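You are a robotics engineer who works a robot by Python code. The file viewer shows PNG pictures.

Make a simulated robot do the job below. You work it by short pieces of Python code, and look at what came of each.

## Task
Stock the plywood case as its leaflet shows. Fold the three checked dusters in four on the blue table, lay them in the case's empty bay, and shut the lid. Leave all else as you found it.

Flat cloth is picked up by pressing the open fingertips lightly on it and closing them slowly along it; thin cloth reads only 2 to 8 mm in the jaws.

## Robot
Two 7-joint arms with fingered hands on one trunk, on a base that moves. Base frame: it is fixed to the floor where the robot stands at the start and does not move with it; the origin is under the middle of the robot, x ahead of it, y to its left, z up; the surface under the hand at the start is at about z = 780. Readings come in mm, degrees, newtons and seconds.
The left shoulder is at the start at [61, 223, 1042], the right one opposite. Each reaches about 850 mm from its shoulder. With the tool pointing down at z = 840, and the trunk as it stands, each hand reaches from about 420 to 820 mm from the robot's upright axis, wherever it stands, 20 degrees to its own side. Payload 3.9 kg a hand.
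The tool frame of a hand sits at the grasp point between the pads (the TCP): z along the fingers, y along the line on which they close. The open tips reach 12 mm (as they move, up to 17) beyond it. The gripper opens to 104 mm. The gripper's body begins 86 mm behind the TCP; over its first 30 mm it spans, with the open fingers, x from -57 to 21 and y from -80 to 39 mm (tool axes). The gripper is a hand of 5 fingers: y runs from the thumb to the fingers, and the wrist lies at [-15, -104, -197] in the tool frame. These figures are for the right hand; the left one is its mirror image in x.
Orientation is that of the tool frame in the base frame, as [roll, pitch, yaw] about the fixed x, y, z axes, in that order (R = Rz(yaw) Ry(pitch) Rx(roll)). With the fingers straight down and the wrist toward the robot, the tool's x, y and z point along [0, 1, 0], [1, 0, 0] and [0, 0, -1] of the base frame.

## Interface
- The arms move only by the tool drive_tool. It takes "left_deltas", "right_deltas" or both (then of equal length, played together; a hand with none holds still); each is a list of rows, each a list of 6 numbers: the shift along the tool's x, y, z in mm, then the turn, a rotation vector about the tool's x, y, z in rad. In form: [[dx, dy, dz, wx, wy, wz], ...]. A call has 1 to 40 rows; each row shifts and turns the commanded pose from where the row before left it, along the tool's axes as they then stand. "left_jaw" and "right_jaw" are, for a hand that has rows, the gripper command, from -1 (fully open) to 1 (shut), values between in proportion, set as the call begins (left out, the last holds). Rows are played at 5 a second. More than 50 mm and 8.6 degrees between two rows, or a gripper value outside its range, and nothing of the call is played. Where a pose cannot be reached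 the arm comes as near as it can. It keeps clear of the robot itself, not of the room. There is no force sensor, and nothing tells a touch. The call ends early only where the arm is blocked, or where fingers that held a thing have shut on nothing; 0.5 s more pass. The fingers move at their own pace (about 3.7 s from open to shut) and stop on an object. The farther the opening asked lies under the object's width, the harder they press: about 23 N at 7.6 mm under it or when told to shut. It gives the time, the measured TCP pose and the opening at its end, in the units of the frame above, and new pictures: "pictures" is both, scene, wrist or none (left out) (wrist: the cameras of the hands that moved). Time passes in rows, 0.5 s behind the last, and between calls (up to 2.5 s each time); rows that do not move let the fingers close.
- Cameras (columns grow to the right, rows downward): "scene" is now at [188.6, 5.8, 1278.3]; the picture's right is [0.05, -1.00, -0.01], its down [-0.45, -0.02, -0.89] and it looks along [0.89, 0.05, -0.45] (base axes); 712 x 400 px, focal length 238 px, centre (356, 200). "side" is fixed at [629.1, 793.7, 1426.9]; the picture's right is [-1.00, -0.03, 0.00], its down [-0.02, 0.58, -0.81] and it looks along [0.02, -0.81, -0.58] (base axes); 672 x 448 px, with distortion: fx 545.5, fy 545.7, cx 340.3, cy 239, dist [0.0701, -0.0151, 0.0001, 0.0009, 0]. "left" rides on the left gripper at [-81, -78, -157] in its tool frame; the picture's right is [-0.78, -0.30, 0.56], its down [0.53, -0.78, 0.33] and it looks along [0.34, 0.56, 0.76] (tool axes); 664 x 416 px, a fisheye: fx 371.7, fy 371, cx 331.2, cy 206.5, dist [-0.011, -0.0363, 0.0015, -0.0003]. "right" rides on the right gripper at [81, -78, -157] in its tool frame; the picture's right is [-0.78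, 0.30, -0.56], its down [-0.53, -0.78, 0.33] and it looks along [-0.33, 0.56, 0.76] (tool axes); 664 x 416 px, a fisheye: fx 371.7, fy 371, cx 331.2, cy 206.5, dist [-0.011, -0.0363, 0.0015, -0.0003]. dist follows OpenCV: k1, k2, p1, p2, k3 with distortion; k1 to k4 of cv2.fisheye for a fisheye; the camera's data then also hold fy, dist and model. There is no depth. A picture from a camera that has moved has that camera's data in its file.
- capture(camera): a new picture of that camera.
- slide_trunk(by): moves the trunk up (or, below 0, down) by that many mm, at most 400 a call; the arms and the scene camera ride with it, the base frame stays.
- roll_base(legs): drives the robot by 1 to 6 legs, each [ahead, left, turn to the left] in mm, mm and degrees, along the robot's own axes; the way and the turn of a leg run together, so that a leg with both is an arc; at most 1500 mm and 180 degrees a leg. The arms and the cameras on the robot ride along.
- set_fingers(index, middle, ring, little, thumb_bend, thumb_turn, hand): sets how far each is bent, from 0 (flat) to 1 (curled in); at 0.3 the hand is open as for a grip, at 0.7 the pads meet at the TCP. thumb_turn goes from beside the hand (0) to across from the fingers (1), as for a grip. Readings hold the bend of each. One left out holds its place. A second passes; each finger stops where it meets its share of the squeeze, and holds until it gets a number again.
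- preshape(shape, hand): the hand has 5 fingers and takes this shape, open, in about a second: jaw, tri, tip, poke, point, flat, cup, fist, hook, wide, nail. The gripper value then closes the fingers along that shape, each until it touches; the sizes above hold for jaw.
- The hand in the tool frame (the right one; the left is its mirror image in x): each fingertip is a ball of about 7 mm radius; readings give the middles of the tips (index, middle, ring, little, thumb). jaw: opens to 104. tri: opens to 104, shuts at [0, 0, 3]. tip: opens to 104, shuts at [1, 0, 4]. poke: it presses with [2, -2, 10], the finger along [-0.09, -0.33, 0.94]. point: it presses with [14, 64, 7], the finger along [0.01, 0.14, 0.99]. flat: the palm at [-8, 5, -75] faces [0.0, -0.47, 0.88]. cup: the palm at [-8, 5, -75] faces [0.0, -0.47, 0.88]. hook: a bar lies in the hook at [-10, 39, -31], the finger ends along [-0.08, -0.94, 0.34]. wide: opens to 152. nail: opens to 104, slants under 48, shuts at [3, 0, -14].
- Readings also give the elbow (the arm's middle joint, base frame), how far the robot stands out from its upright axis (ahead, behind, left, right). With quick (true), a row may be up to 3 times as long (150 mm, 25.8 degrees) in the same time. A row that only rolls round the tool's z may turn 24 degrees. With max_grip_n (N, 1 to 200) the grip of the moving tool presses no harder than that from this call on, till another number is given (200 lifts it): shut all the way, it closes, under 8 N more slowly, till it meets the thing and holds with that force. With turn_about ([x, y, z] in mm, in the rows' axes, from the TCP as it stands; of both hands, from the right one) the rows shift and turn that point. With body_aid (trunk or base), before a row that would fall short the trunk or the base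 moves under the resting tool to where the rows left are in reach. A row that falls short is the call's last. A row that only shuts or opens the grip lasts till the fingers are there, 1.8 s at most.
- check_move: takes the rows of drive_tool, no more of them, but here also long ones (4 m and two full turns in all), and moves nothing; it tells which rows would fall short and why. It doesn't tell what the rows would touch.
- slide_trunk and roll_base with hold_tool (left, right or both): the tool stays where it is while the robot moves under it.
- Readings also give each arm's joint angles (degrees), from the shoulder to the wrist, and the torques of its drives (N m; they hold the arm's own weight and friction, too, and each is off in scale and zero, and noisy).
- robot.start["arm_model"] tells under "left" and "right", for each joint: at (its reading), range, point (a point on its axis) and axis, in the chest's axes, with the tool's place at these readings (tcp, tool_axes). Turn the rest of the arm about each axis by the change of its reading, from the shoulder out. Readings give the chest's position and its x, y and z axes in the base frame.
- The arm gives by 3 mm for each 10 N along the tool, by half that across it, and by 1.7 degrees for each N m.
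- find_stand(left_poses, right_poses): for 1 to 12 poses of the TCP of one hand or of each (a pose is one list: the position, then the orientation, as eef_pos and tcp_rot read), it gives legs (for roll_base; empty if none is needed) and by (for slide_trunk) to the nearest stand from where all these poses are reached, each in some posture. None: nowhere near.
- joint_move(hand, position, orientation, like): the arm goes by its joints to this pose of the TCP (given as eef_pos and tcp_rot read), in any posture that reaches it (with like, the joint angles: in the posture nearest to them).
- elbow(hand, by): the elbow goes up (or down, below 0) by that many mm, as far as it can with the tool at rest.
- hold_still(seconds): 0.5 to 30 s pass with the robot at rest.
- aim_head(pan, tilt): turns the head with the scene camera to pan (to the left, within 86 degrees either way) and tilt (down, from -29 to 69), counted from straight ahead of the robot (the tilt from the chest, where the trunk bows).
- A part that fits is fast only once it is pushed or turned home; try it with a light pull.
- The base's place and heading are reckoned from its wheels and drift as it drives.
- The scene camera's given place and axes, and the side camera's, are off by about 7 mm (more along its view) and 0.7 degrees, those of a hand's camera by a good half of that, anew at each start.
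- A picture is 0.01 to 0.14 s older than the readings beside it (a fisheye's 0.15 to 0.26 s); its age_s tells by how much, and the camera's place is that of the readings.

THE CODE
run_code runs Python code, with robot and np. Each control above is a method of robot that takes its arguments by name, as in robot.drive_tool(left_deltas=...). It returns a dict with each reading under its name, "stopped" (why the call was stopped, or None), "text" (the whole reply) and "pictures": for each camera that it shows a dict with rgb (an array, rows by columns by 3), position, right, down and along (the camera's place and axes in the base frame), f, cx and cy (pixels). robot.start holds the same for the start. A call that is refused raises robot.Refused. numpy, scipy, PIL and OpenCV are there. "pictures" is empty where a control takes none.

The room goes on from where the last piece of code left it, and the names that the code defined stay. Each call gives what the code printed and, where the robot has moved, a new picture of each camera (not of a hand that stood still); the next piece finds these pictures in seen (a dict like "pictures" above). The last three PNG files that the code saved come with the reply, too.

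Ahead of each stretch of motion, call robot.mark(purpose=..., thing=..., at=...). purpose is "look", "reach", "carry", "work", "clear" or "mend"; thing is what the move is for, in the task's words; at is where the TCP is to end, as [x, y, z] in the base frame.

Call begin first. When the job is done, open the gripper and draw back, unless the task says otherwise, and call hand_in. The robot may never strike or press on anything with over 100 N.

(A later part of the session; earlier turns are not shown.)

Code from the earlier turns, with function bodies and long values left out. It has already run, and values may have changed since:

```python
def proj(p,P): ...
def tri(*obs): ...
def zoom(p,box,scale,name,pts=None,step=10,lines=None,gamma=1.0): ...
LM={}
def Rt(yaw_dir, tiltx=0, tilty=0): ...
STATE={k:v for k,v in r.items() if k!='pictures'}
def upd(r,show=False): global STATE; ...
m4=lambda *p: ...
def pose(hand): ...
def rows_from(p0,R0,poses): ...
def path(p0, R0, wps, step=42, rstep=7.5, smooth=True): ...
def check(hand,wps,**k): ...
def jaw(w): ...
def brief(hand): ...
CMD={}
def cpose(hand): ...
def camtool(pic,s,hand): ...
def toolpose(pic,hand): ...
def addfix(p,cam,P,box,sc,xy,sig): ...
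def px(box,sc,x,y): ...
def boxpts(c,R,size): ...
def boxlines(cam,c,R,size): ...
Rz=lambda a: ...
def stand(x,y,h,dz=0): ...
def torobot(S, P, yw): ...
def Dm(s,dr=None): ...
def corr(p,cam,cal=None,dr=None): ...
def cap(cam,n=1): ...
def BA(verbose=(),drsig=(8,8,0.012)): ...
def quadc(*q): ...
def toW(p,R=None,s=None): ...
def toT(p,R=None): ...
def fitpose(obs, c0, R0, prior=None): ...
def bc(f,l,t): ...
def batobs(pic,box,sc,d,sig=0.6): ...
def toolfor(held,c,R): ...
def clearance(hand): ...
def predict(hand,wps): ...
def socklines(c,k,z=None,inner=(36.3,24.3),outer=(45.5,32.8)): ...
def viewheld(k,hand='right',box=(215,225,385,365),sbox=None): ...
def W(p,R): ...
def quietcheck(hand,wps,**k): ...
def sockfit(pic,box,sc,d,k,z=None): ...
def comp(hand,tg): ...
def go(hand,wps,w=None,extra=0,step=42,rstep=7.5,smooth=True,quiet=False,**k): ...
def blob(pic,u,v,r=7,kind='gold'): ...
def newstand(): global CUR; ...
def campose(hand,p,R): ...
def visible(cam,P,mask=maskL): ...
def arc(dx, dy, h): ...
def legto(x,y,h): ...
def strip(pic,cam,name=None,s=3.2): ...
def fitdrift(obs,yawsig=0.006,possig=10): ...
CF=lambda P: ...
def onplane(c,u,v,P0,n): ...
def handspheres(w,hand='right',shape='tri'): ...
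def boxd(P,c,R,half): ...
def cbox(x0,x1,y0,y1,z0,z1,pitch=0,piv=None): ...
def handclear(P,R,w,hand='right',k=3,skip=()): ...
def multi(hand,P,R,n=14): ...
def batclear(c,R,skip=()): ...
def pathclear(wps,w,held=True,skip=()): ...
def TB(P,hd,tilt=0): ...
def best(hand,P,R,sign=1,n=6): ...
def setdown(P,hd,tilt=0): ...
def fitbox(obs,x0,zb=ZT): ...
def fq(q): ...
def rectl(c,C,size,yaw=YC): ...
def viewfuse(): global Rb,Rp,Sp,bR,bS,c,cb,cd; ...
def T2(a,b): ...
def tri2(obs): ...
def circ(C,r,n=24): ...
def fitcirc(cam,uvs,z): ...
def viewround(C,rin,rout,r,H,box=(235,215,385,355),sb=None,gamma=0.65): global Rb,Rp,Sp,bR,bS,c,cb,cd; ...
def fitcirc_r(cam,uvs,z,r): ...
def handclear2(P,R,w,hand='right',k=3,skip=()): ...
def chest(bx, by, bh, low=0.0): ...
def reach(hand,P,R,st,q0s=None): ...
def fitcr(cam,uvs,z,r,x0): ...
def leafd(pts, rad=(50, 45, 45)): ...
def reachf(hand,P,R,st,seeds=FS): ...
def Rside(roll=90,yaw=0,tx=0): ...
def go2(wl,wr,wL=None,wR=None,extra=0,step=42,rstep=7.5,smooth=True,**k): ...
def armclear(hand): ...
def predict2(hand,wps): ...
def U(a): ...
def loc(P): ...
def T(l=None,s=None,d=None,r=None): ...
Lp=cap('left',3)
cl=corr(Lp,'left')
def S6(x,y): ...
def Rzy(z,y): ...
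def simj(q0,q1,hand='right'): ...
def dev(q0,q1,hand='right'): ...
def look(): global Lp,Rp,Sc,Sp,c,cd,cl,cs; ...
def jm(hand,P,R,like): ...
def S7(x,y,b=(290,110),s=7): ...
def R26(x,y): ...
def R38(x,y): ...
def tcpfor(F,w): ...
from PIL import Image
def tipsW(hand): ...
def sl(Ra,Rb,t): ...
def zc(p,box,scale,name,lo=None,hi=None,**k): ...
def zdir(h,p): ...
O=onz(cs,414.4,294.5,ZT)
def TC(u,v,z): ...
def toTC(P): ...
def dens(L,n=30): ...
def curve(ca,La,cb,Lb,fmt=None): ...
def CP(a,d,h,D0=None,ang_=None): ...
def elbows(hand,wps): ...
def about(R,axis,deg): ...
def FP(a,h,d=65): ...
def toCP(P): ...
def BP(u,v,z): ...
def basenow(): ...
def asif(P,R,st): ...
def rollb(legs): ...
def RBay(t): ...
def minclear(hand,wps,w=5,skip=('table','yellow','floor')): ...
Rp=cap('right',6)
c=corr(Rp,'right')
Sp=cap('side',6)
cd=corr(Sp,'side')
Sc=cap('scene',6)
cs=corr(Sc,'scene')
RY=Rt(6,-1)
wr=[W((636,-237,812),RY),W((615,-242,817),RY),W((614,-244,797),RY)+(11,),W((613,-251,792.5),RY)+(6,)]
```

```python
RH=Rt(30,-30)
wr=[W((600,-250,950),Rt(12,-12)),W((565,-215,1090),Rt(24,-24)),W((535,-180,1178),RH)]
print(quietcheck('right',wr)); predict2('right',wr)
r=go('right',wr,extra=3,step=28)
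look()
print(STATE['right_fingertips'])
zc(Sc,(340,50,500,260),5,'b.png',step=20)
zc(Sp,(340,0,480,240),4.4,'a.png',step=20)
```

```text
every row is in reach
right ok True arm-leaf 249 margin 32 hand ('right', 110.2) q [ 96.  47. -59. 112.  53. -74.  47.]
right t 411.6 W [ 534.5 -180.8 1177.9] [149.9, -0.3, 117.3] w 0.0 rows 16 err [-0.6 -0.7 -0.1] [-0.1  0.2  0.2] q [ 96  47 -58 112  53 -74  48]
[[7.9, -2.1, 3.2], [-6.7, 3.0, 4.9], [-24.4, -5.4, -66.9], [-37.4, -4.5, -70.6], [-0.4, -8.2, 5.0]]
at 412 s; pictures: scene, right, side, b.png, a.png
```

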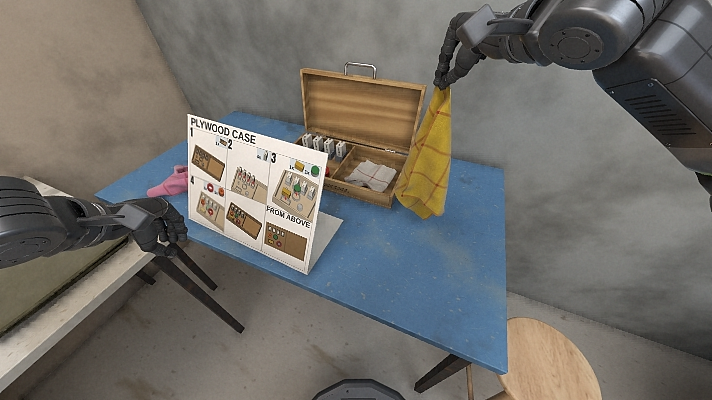

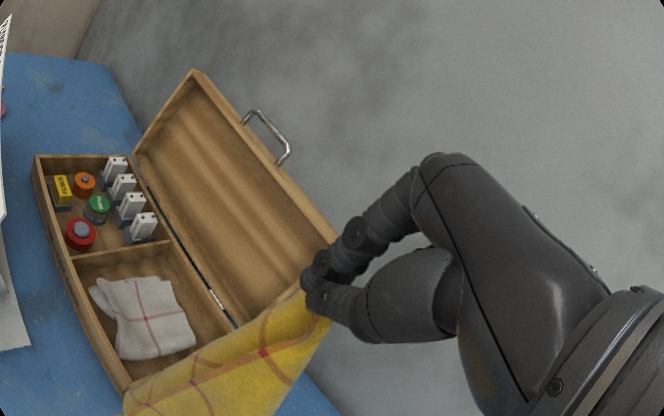

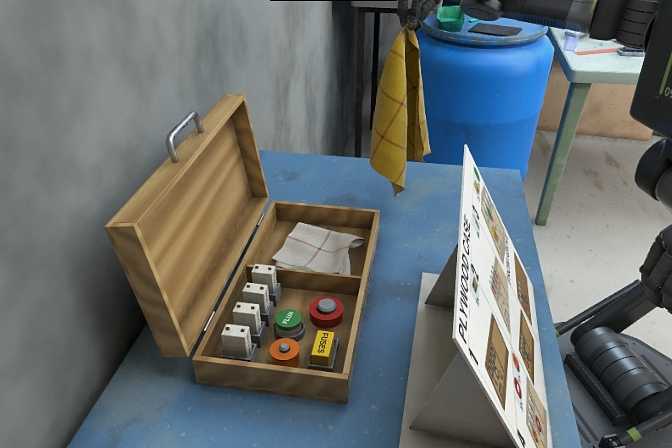

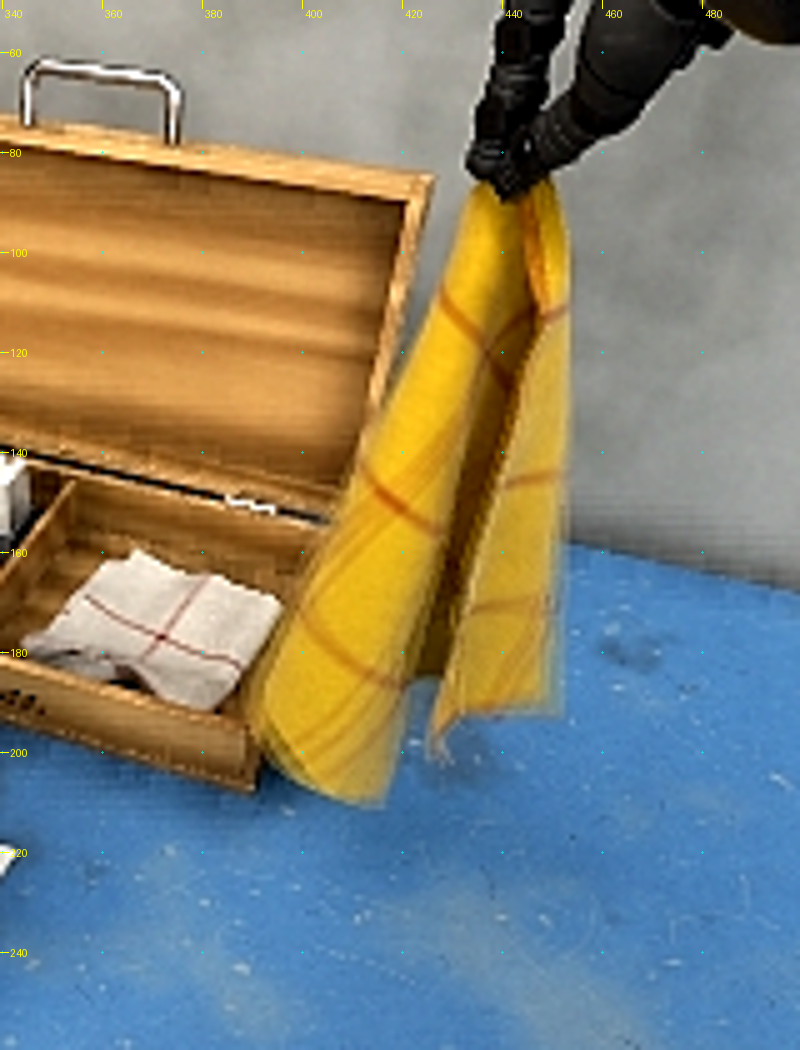

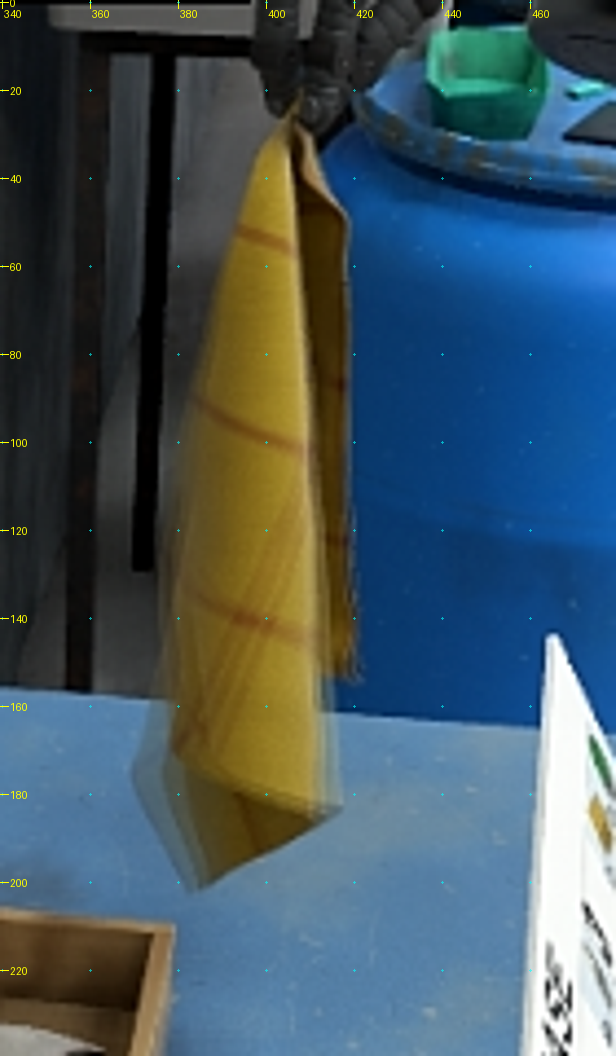

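```python
robot.mark(purpose="carry",thing="yellow duster to the folding place",at=[430,-440,1178])
leg=legto(-125,-268,0); print(leg)
r=rollb([leg])
```

```text
[-92.69067442588924, -77.64575690667247, -15.074855391771735]
None [-135.2, -272.8, -2.6] [-1.269e+02 -2.676e+02  1.000e-01] 414.2
at 414 s; pictures: scene, right, left, side
```

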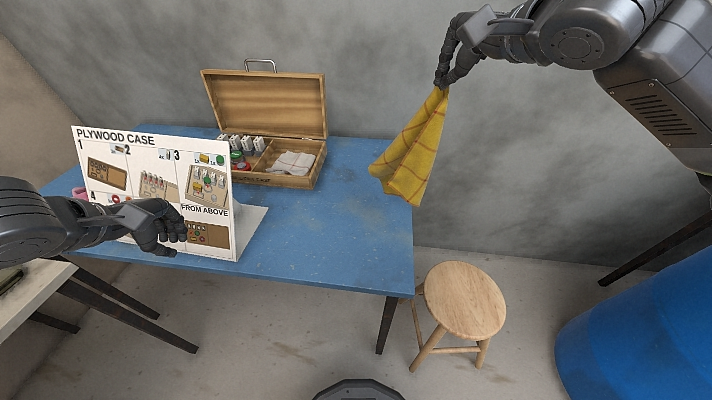

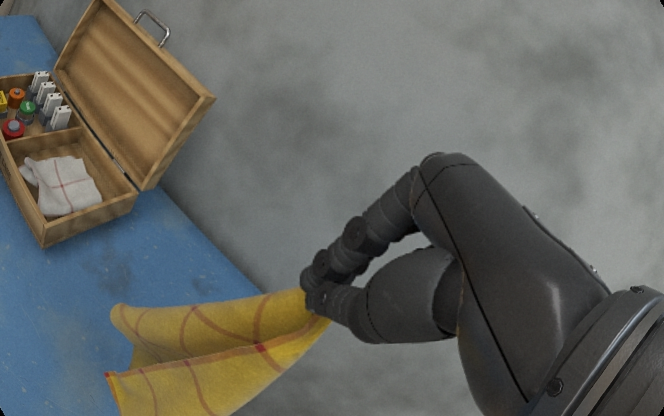

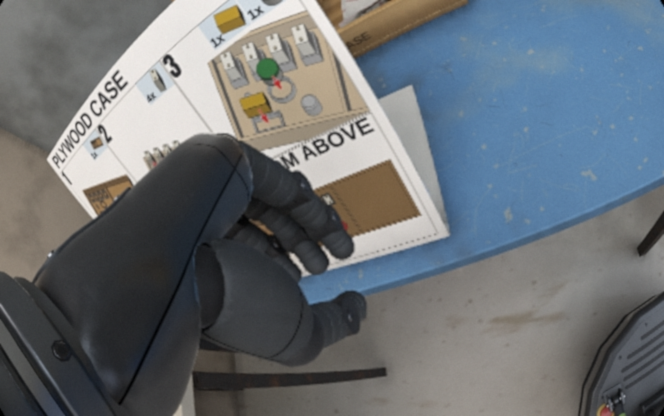

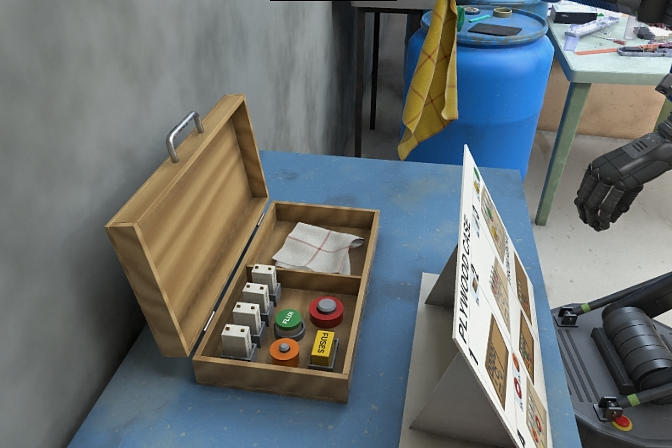

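```python
look()
print(STATE['right_fingertips'],toW(pose('right')[0]),toW(pose('left')[0]))
pts=proj(cs,np.array([O,LM['lfR'],LM['lfRb']])); print(pts)
def tiles(p,pts,name,half=9,sc=18):
    ims=[]
    for u,v in pts:
        u0,v0=int(round(u))-half,int(round(v))-half
        zoom(p,(u0,v0,u0+2*half,v0+2*half),sc,'t.png',step=5,pts=[(u,v)]); ims.append(Image.open('t.png').copy())
    im=Image.new('RGB',(sum(i.width for i in ims)+6*len(ims),ims[0].height)); x=0
    for i in ims: im.paste(i,(x,0)); x+=i.width+6
    im.save(name)
tiles(Sc,pts,'c.png')
zc(Sc,(360,50,480,240),5.5,'b.png',step=20)
zc(Sp,(390,0,510,200),5,'a.png',step=20)
```

```text
[[7.9, -2.1, 3.2], [-6.7, 3.0, 4.9], [-24.4, -5.4, -66.9], [-37.4, -4.5, -70.6], [-0.4, -8.2, 5.0]] [ 430.69700498 -419.35387549 1178.2       ] [244.03177392  72.67090185 954.6       ]
[[415.06390221 294.19009239]
 [228.81763782 140.95642591]
 [235.88431639 261.75746418]]
at 417 s; pictures: c.png, b.png, a.png
```

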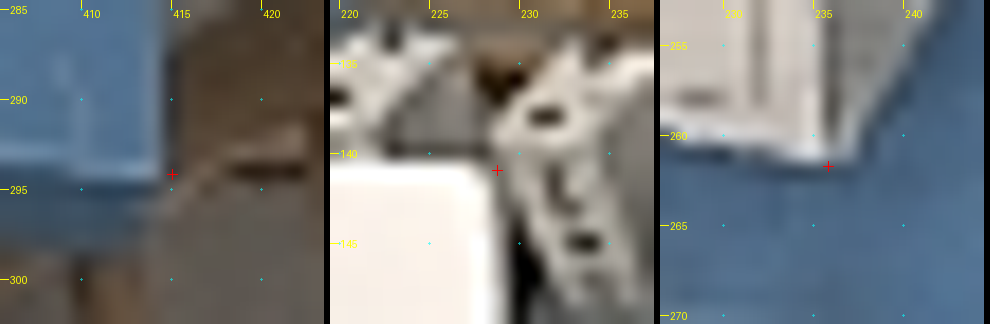

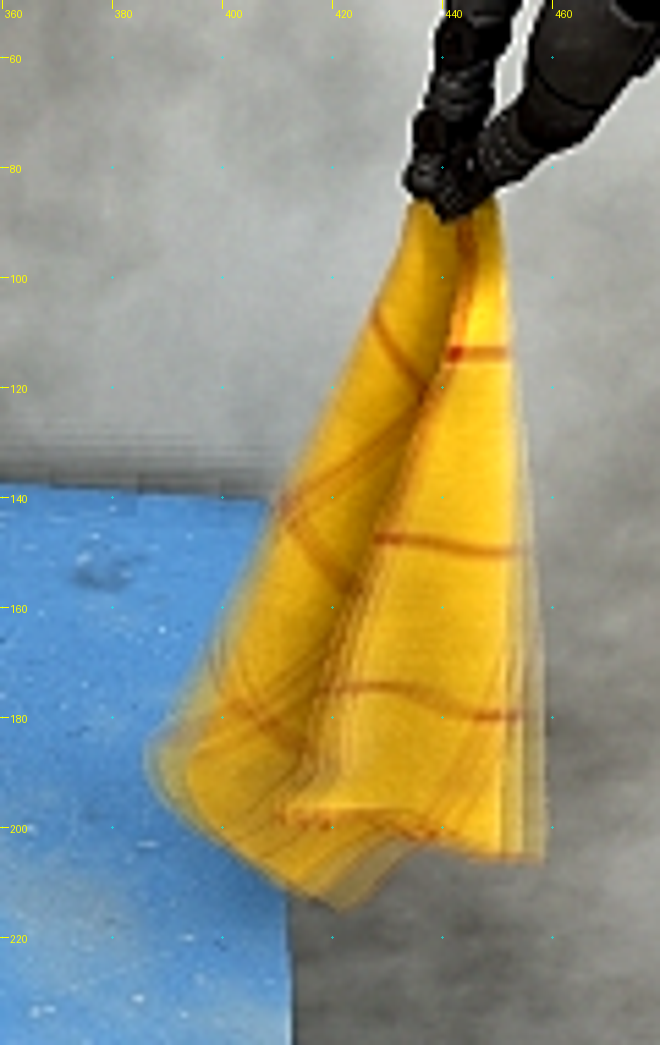

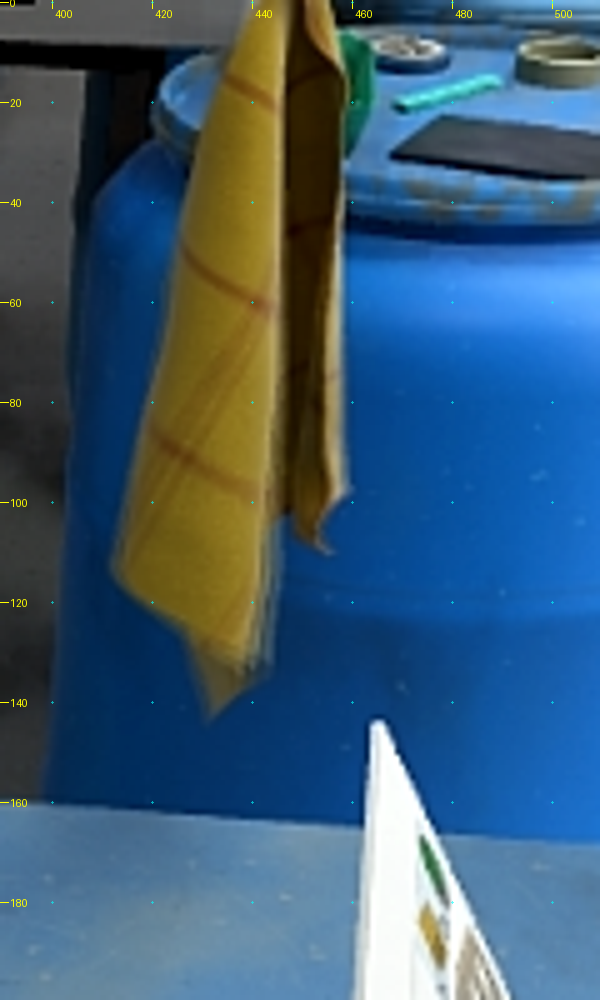

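```python
fitdrift([(Sc,O,np.array([414.4,294.5])),(Sc,LM['lfR'],np.array([229,140.7])),(Sc,LM['lfRb'],np.array([236,261.8]))])
def look1():
    global Sc,cs,Sp,cd,Rp,c,Lp,cl
    Sc=cap('scene',1);cs=corr(Sc,'scene');Sp=cap('side',1);cd=corr(Sp,'side');Rp=cap('right',1);c=corr(Rp,'right');Lp=cap('left',1);cl=corr(Lp,'left')
CMD.clear(); look1()
zc(Sc,(360,60,480,240),5.5,'b.png',step=20)
zc(Sp,(390,0,510,200),5,'a.png',step=20)
zc(Rp,(80,250,380,416),3.6,'c.png',step=20)
```

```text
drift [-5.8 39.4] 2.82 res px [ 0.4 -0.1 -0.1  0.1 -0.2 -0.2]
at 420 s; pictures: b.png, a.png, c.png
```

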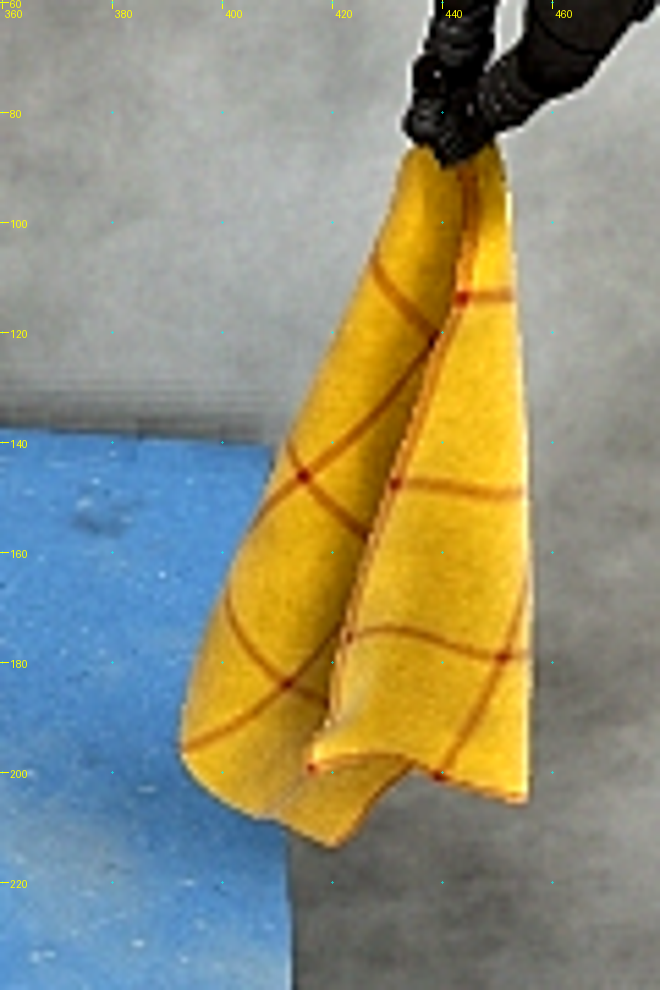

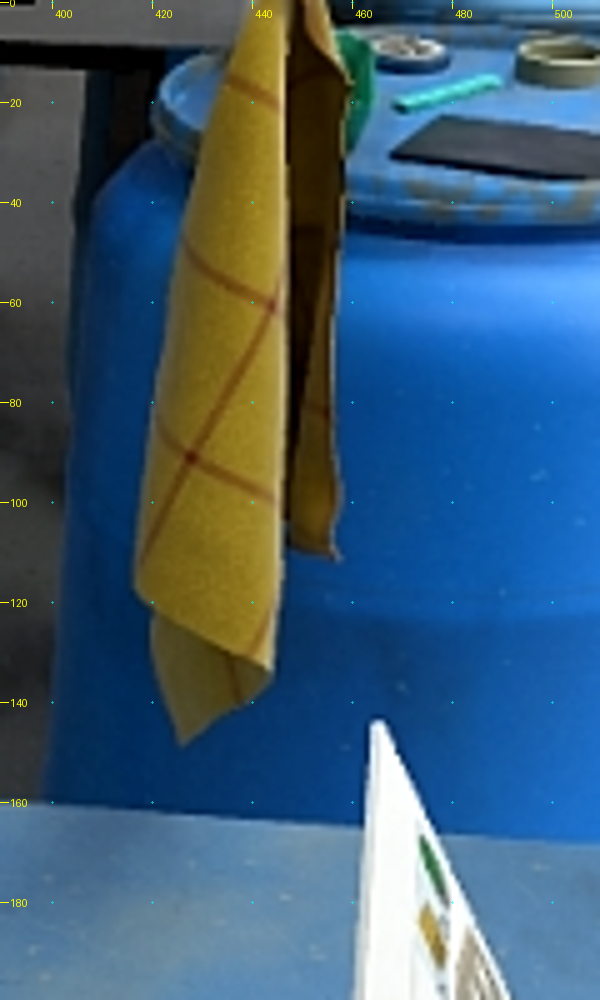

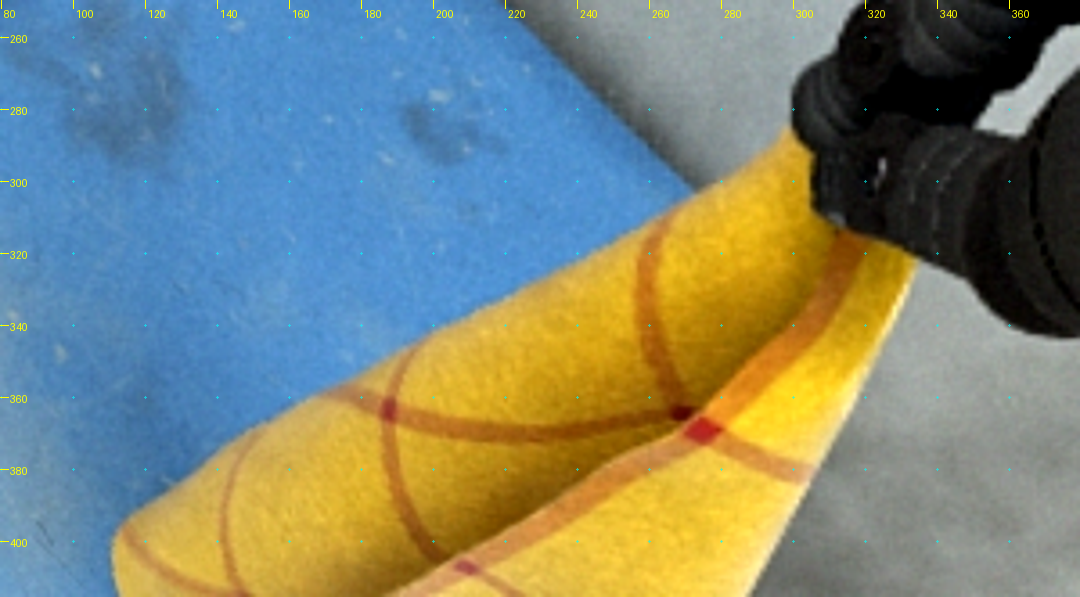

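```python
A_=tri((cs,416,199),(cd,458,112)); print('A',A_)
print('AB207',tri((cs,423,175),(cd,456,82)))
RA=Rzy(zdir(-80,-16),U(10))
Pa=A_[0]+np.array([-12,80,32])
wl=[W((262,-70,960),sl(toW(*cpose('left'))[1],RA,0.35)),W(Pa,RA)]
print(Pa,quietcheck('left',wl),minclear('left',wl,w=25)); predict2('left',wl)
```

```text
A (array([ 386.6, -408.7,  923.3]), [[-0.4, 0.8], [-0.5, -0.8]])
AB207 (array([ 398.3, -415.4,  989.3]), [[-0.1, 0.3], [-0.1, -0.3]])
[ 374.6 -328.7  955.3] every row is in reach [('leaf', 102.6), ('front', 228.0), ('right', 228.0), ('div', 341.9), ('peg', 395.9)]
left ok True arm-leaf 166 margin 4 hand ('leaf', 100.4) q [ 48.  31. -61. 114.  11. -37. 123.]
at 422 s; pictures: scene, side
```

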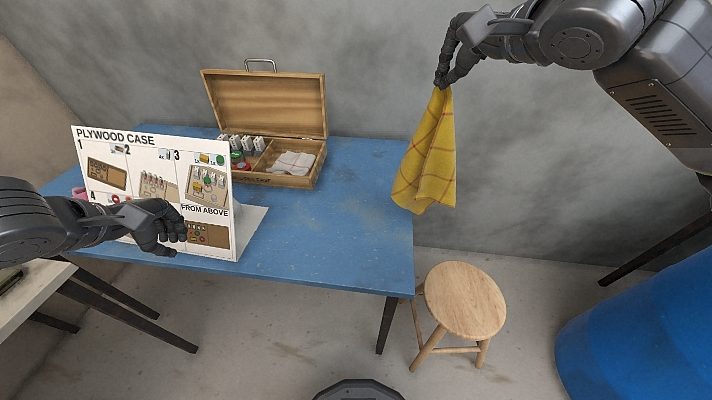

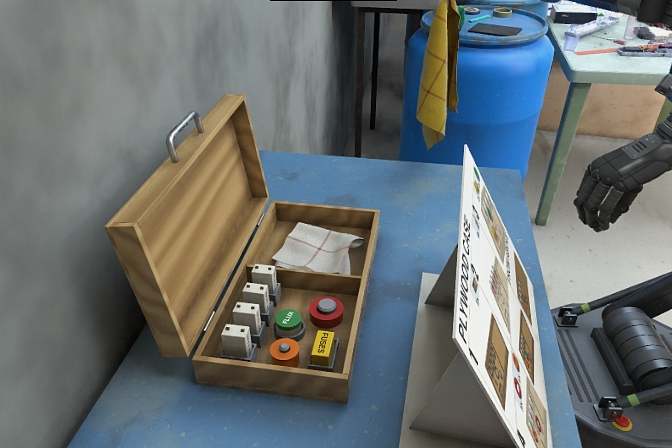

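```python
RA=Rzy(zdir(-72,-16),U(18))
Pa=A_[0]+np.array([-22,70,34])
wl=[W((275,-75,960),sl(toW(*cpose('left'))[1],RA,0.35)),W(Pa,RA)]
ck=quietcheck('left',wl); print(ck,minclear('left',wl,w=25))
if ck.startswith('every'):
    robot.mark(purpose="reach",thing="next corner of the yellow duster",at=list(wl[-1][0].round()))
    r=go('left',wl,w=26,extra=2)
    look1()
    zc(Lp,(280,150,580,400),3.6,'a.png',step=20)
    zc(Sc,(370,150,470,230),9,'c.png',step=10)
```

```text
every row is in reach [('leaf', 97.6), ('front', 250.5), ('right', 250.5), ('div', 338.3), ('peg', 394.4)]
left t 428.7 W [ 365.5 -337.8  956.4] [-179.6, 73.7, 105.6] w 27.2 rows 13 err [ 0.9  0.9 -0.9] [-0.   0.3 -0.1] q [ 46  28 -63 119  -2 -51 132]
at 429 s; pictures: scene, left, side, a.png, c.png
```

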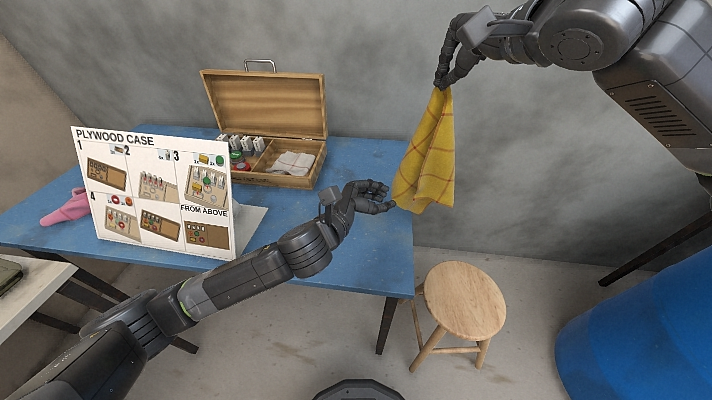

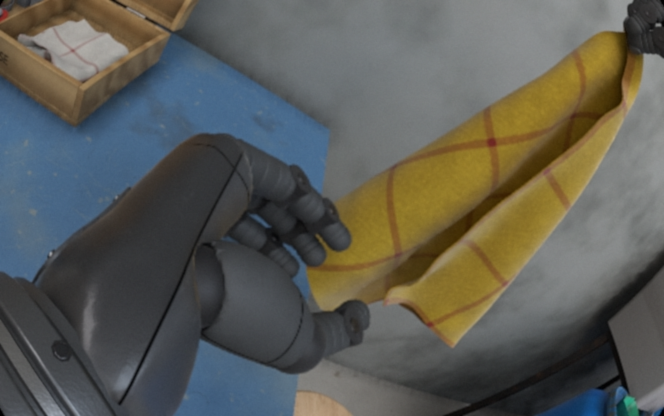

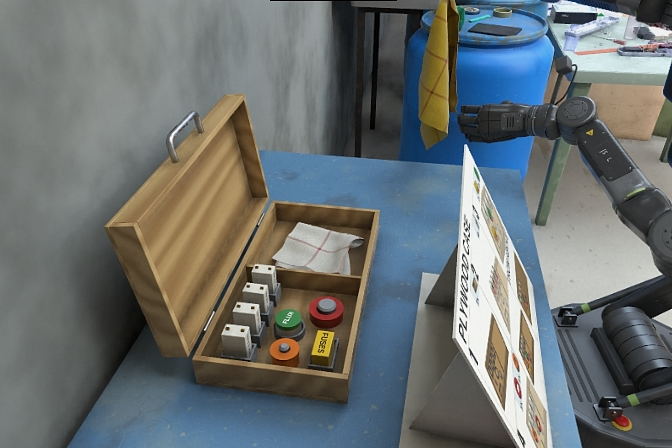

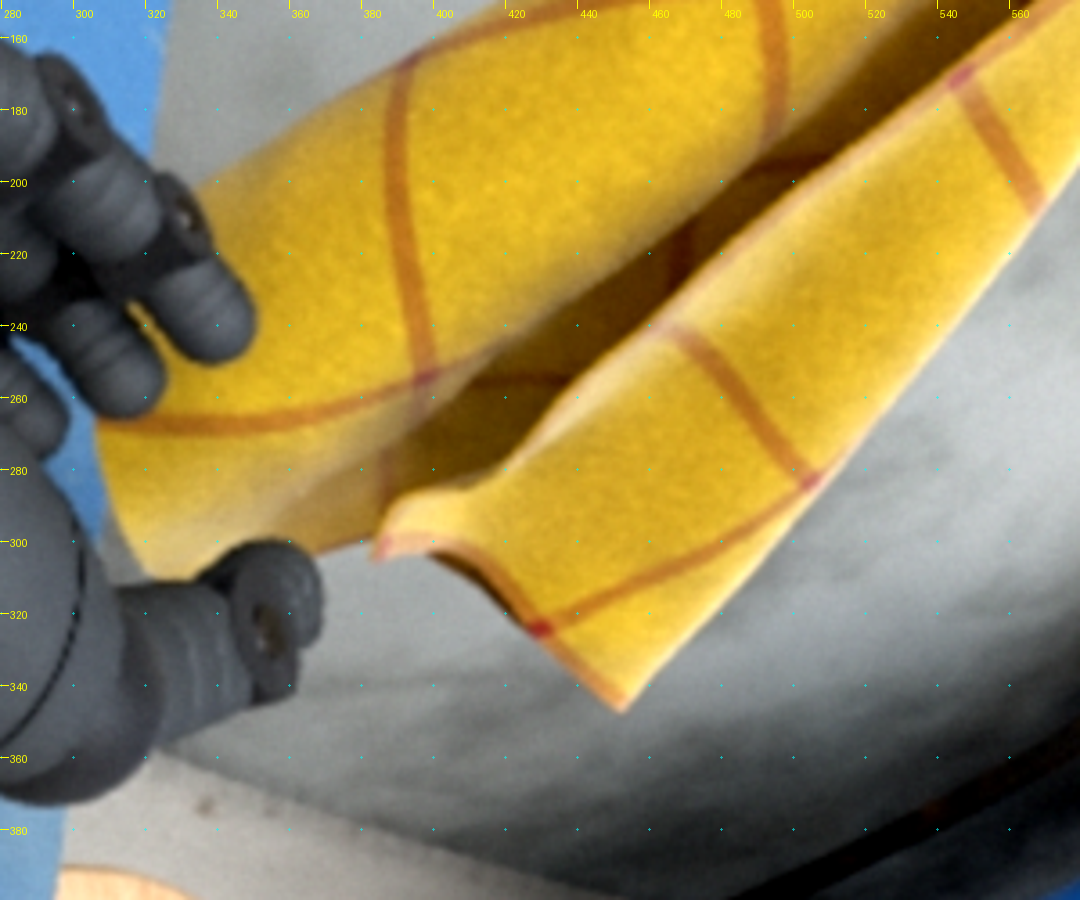

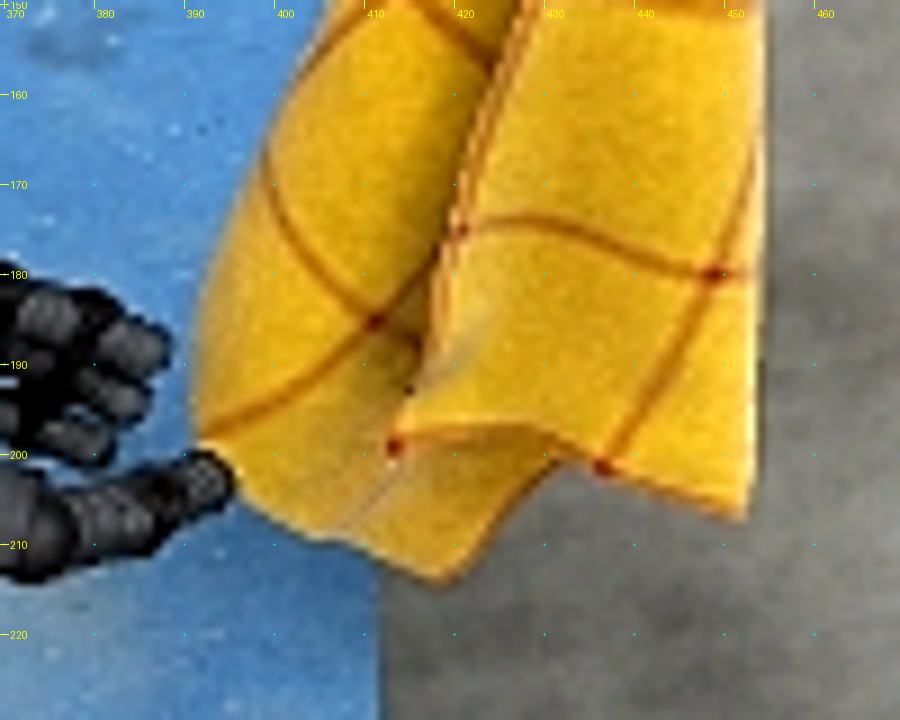

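```python
print('A',tri((cl,385.5,303),(cs,413.3,199)))
print('AB69',tri((cl,463,240),(cs,420.7,175)))
print('AD69',tri((cl,430,324.5),(cs,436.5,201.5)))
print('x',tri((cl,505,283),(cs,449,180)))
print('mid dot',tri((cl,399,254),(cs,411.3,185.2)))
curve(cl,[(392,291),(400,286),(412,284),(425,273),(440,256)],cs,[(413.3,199),(413.5,196),(415.5,192),(417.5,187),(419,180),(420.7,175)])
curve(cl,[(395,300),(405,302),(417,311)],cs,[(413.3,199),(418,197.5),(425,196.5),(430,198),(436.5,201.5)]);
```

```text
A (array([ 389.5, -404.9,  922.2]), [[0.9, -1.7], [-0.1, 0.5]])
AB69 (array([ 400.2, -412.4,  989. ]), [[0.1, -0.5], [0.0, 0.2]])
AD69 (array([ 389.7, -462.5,  913.3]), [[0.5, -1.1], [-0.0, 0.4]])
x (array([ 392.5, -475.4,  980.3]), [[0.2, -0.6], [0.0, 0.2]])
mid dot (array([ 414.8, -400.8,  945. ]), [[0.2, -0.6], [0.0, 0.2]])
(392, 291) [413.5 196.2] [ 394.6 -405.3  928.5] 0.0
(400, 286) [414.5 194. ] [ 395.3 -406.7  935.2] 0.1
(412, 284) [415.4 192.1] [ 390.5 -406.3  946. ] 0.1
(425, 273) [417.1 187.9] [ 393.9 -409.   956.3] 0.1
(440, 256) [418.6 181.7] [ 399.8 -411.1  969.8] 0.1
(395, 300) [415.5 198.3] [ 390.  -409.8  926. ] 0.0
(405, 302) [431.  198.5] [ 420.8 -460.4  893. ] 0.0
(417, 311) [433.3 199.8] [ 406.1 -460.7  903.7] 0.0
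at 429 s; pictures: none, as the robot has not moved
```

```python
RA2=Rzy(zdir(-70,-12),U(20))
wl=[W((381,-378,945),RA2),W((398,-423,938),RA2)+(15,)]
print(quietcheck('left',wl))
r=go('left',wl,w=19,extra=2,step=22)
look1()
zc(Lp,(260,170,500,370),4.4,'a.png',step=20)
zc(Sc,(370,150,470,230),9,'c.png',step=10)
```

```text
every row is in reach
left t 430.5 W [ 399.1 -421.8  937.6] [-179.5, 77.9, 107.6] w 20.4 rows 8 err [ 1.1  1.1 -0.4] [ 0.1  0.1 -0.1] q [ 44  11 -63 101 -14 -46 136]
at 431 s; pictures: scene, left, side, a.png, c.png
```

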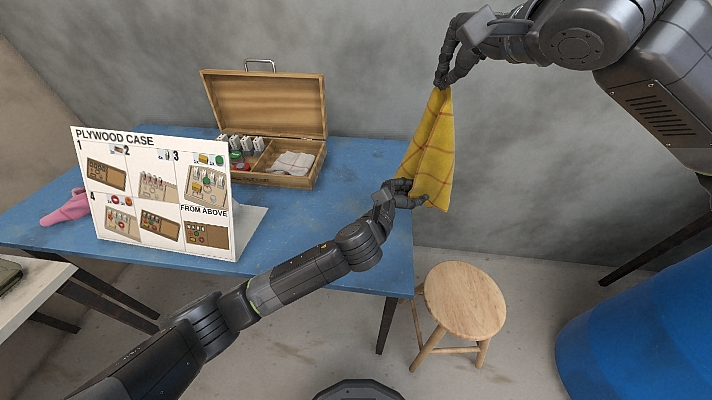

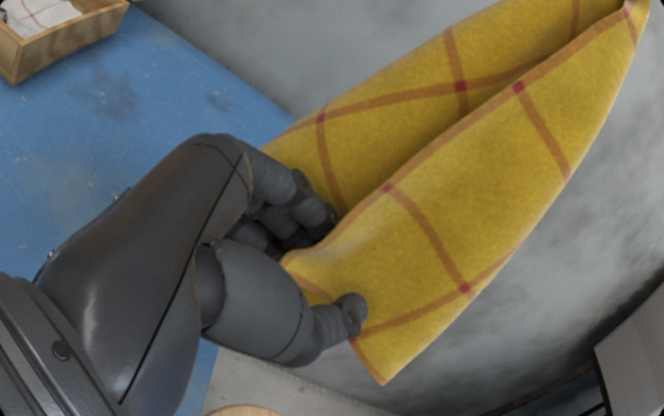

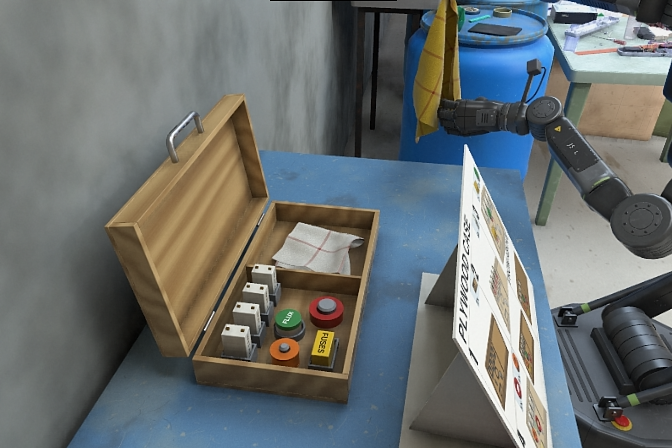

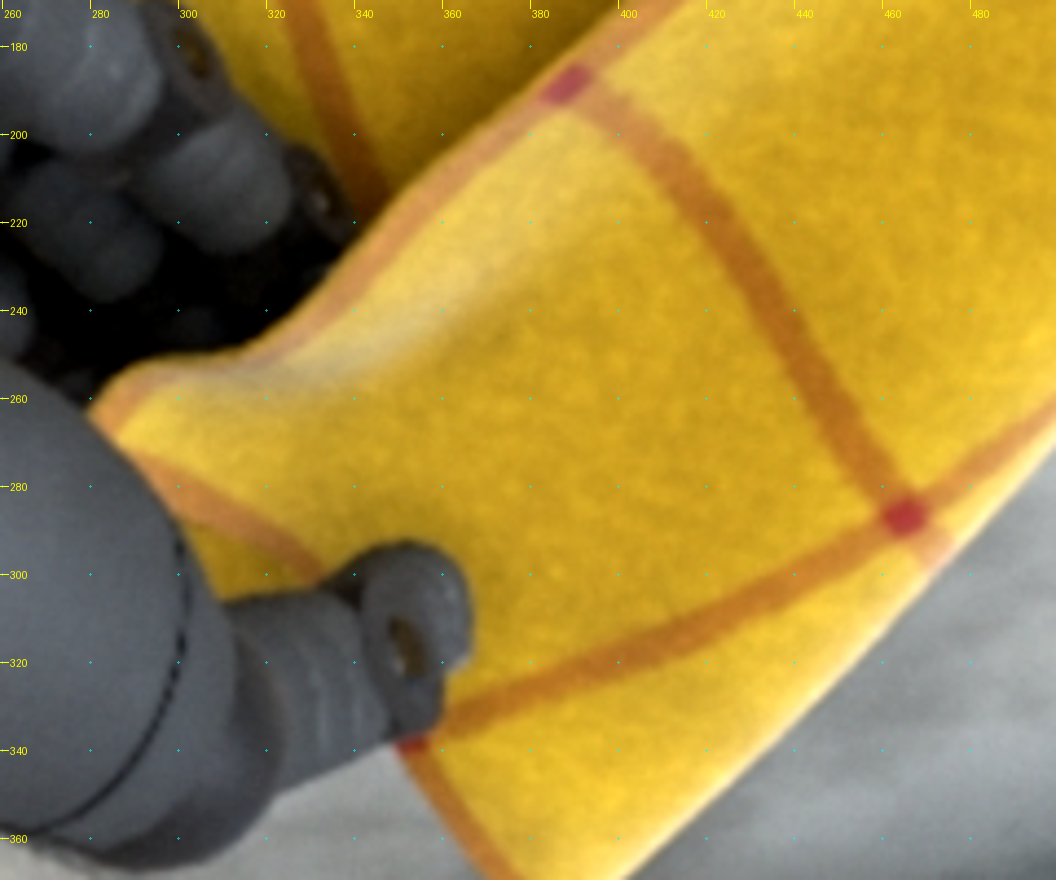

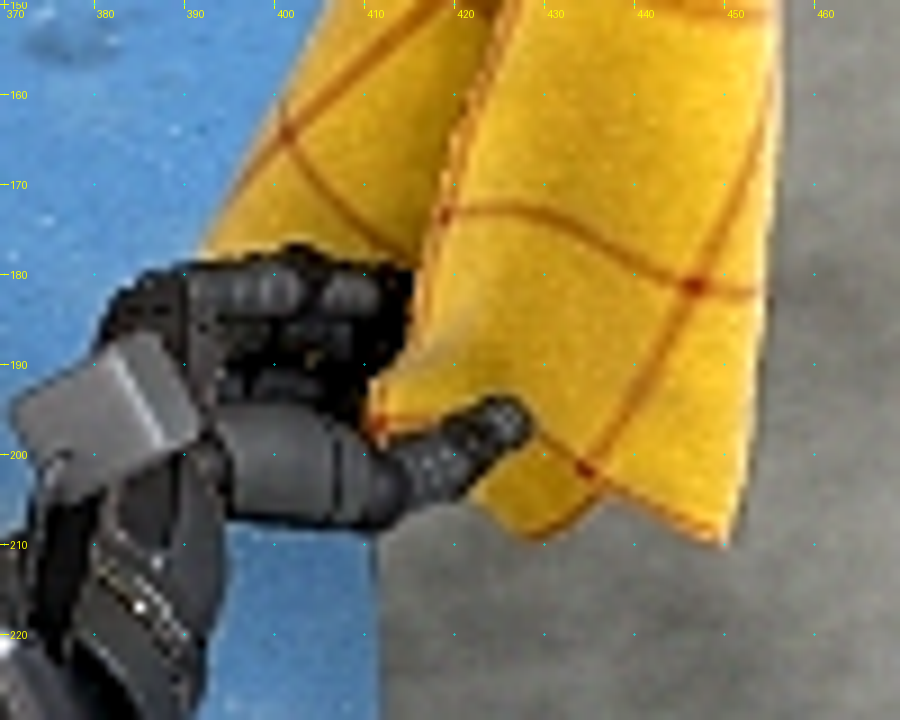

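```python
r=go('left',[W((399,-423,939),RA2)],w=0,extra=3,max_grip_n=14)
print(STATE['left_fingertips'])
RLh=Rt(-15,-8); RB=Rt(15,-25)
RBc=toW(*cpose('right'))[1]
wl=[W((395,-330,935),sl(RA2,RLh,0.3)),W((398,-240,990),sl(RA2,RLh,0.65)),W(TC(160,217,1062),RLh)]
wr=[W((415,-425,1140),RBc),W((392,-438,1100),RB),W(TC(160,-20,1070),RB)]
print([np.linalg.norm(a[0]-b[0]).round() for a,b in zip(wl,wr)])
ck=go2(wl,wr,check=True); print(ck); predict2('left',wl); predict2('right',wr)
look1(); zc(Lp,(260,170,500,370),4.4,'a.png',step=20)
```

```text
left t 433.5 W [ 400.  -421.8  938.3] [-179.5, 77.9, 107.6] w 0.0 rows 4 err [ 1.   1.2 -0.7] [ 0.1  0.1 -0.1] q [ 45  11 -63 101 -14 -46 136]
[[-7.1, 4.6, 5.0], [11.8, 4.0, 5.7], [28.2, 0.1, -0.5], [42.7, 2.9, -11.7], [0.3, -10.3, 3.9]]
[np.float64(227.0), np.float64(227.0), np.float64(237.0)]
every row is in reach
left ok True arm-leaf 162 margin 29 hand ('leaf', 165.8) q [104.  34. -81. 106.  64. -77.  59.]
right ok True arm-leaf 504 margin 15 hand ('front', 422.2) q [ 84.  59. -61. 129.  48. -71.  55.]
at 434 s; pictures: scene, left, side, a.png
```

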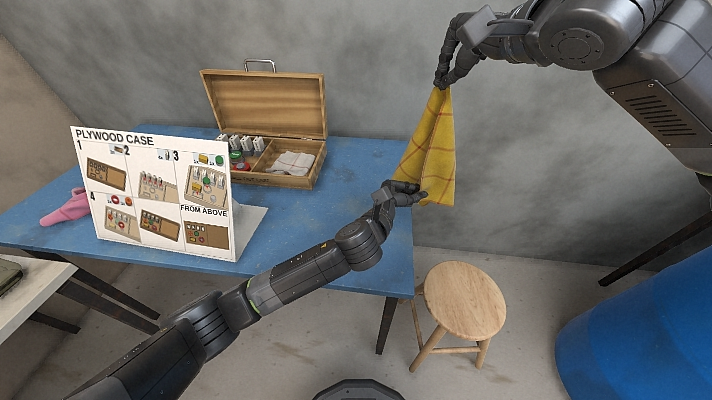

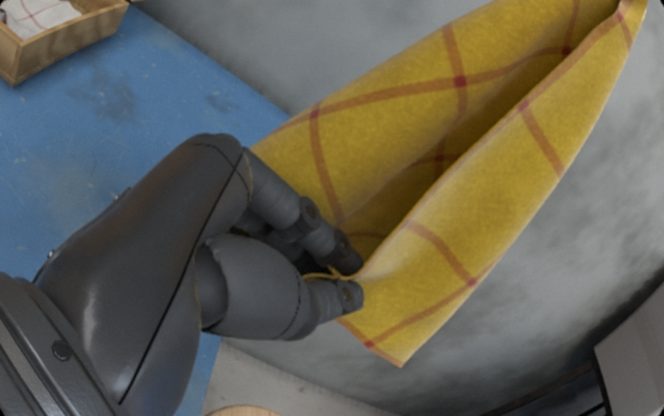

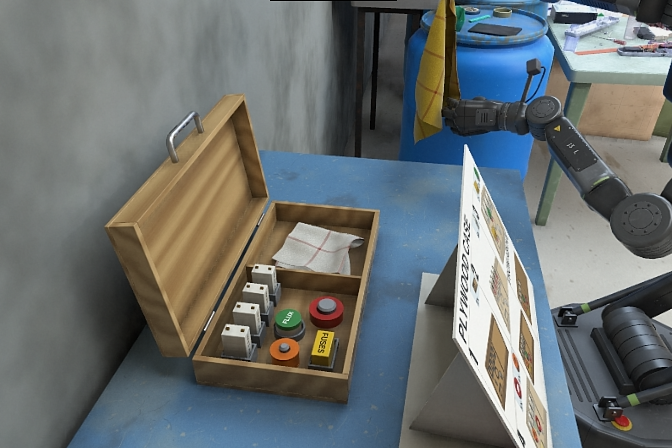

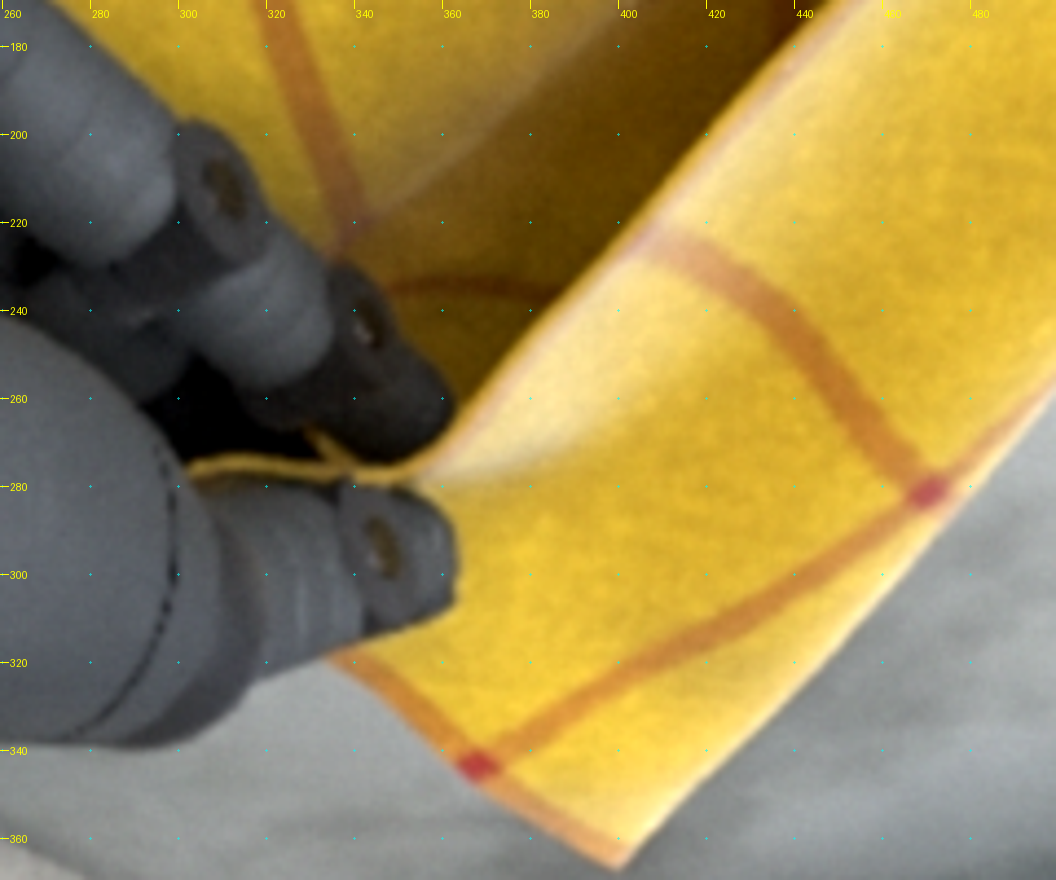

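```python
robot.mark(purpose="work",thing="yellow duster: spread it between both hands",at=list(wl[-1][0].round()))
r=go2(wl,wr,extra=3,step=28,rstep=6)
print(STATE['left_fingertips'],STATE['right_fingertips'])
look1()
zc(Sc,(290,100,490,270),5,'a.png',step=20)
zc(Rp,(140,130,400,416),3.6,'c.png',step=20)
zc(Lp,(300,0,664,380),2.7,'b.png',step=20)
```

```text
left t 437.8 W [ 406.2 -210.3 1062.1] w 0.0 rows 17 err [-0.7 -1.   0.1] [ 0.1 -0.1  0.4] q [103  33 -80 106  63 -78  59]
right t 437.8 W [ 373.4 -440.9 1070.4] w 0.0 rows 17 err [-0.4  3.1  0.4] [-0.2  0.4  0.1] q [ 83  59 -60 129  48 -71  55]
[[-11.5, 2.2, 4.3], [11.5, 2.7, 5.4], [28.2, 0.1, -0.5], [42.9, 2.5, -11.9], [-1.7, -6.8, 2.6]] [[9.7, 1.3, 3.9], [-6.0, 2.4, 4.7], [-24.4, -5.4, -66.9], [-37.4, -4.5, -70.6], [3.0, -5.0, 3.9]]
at 438 s; pictures: scene, right, left, side, a.png, c.png, b.png
```

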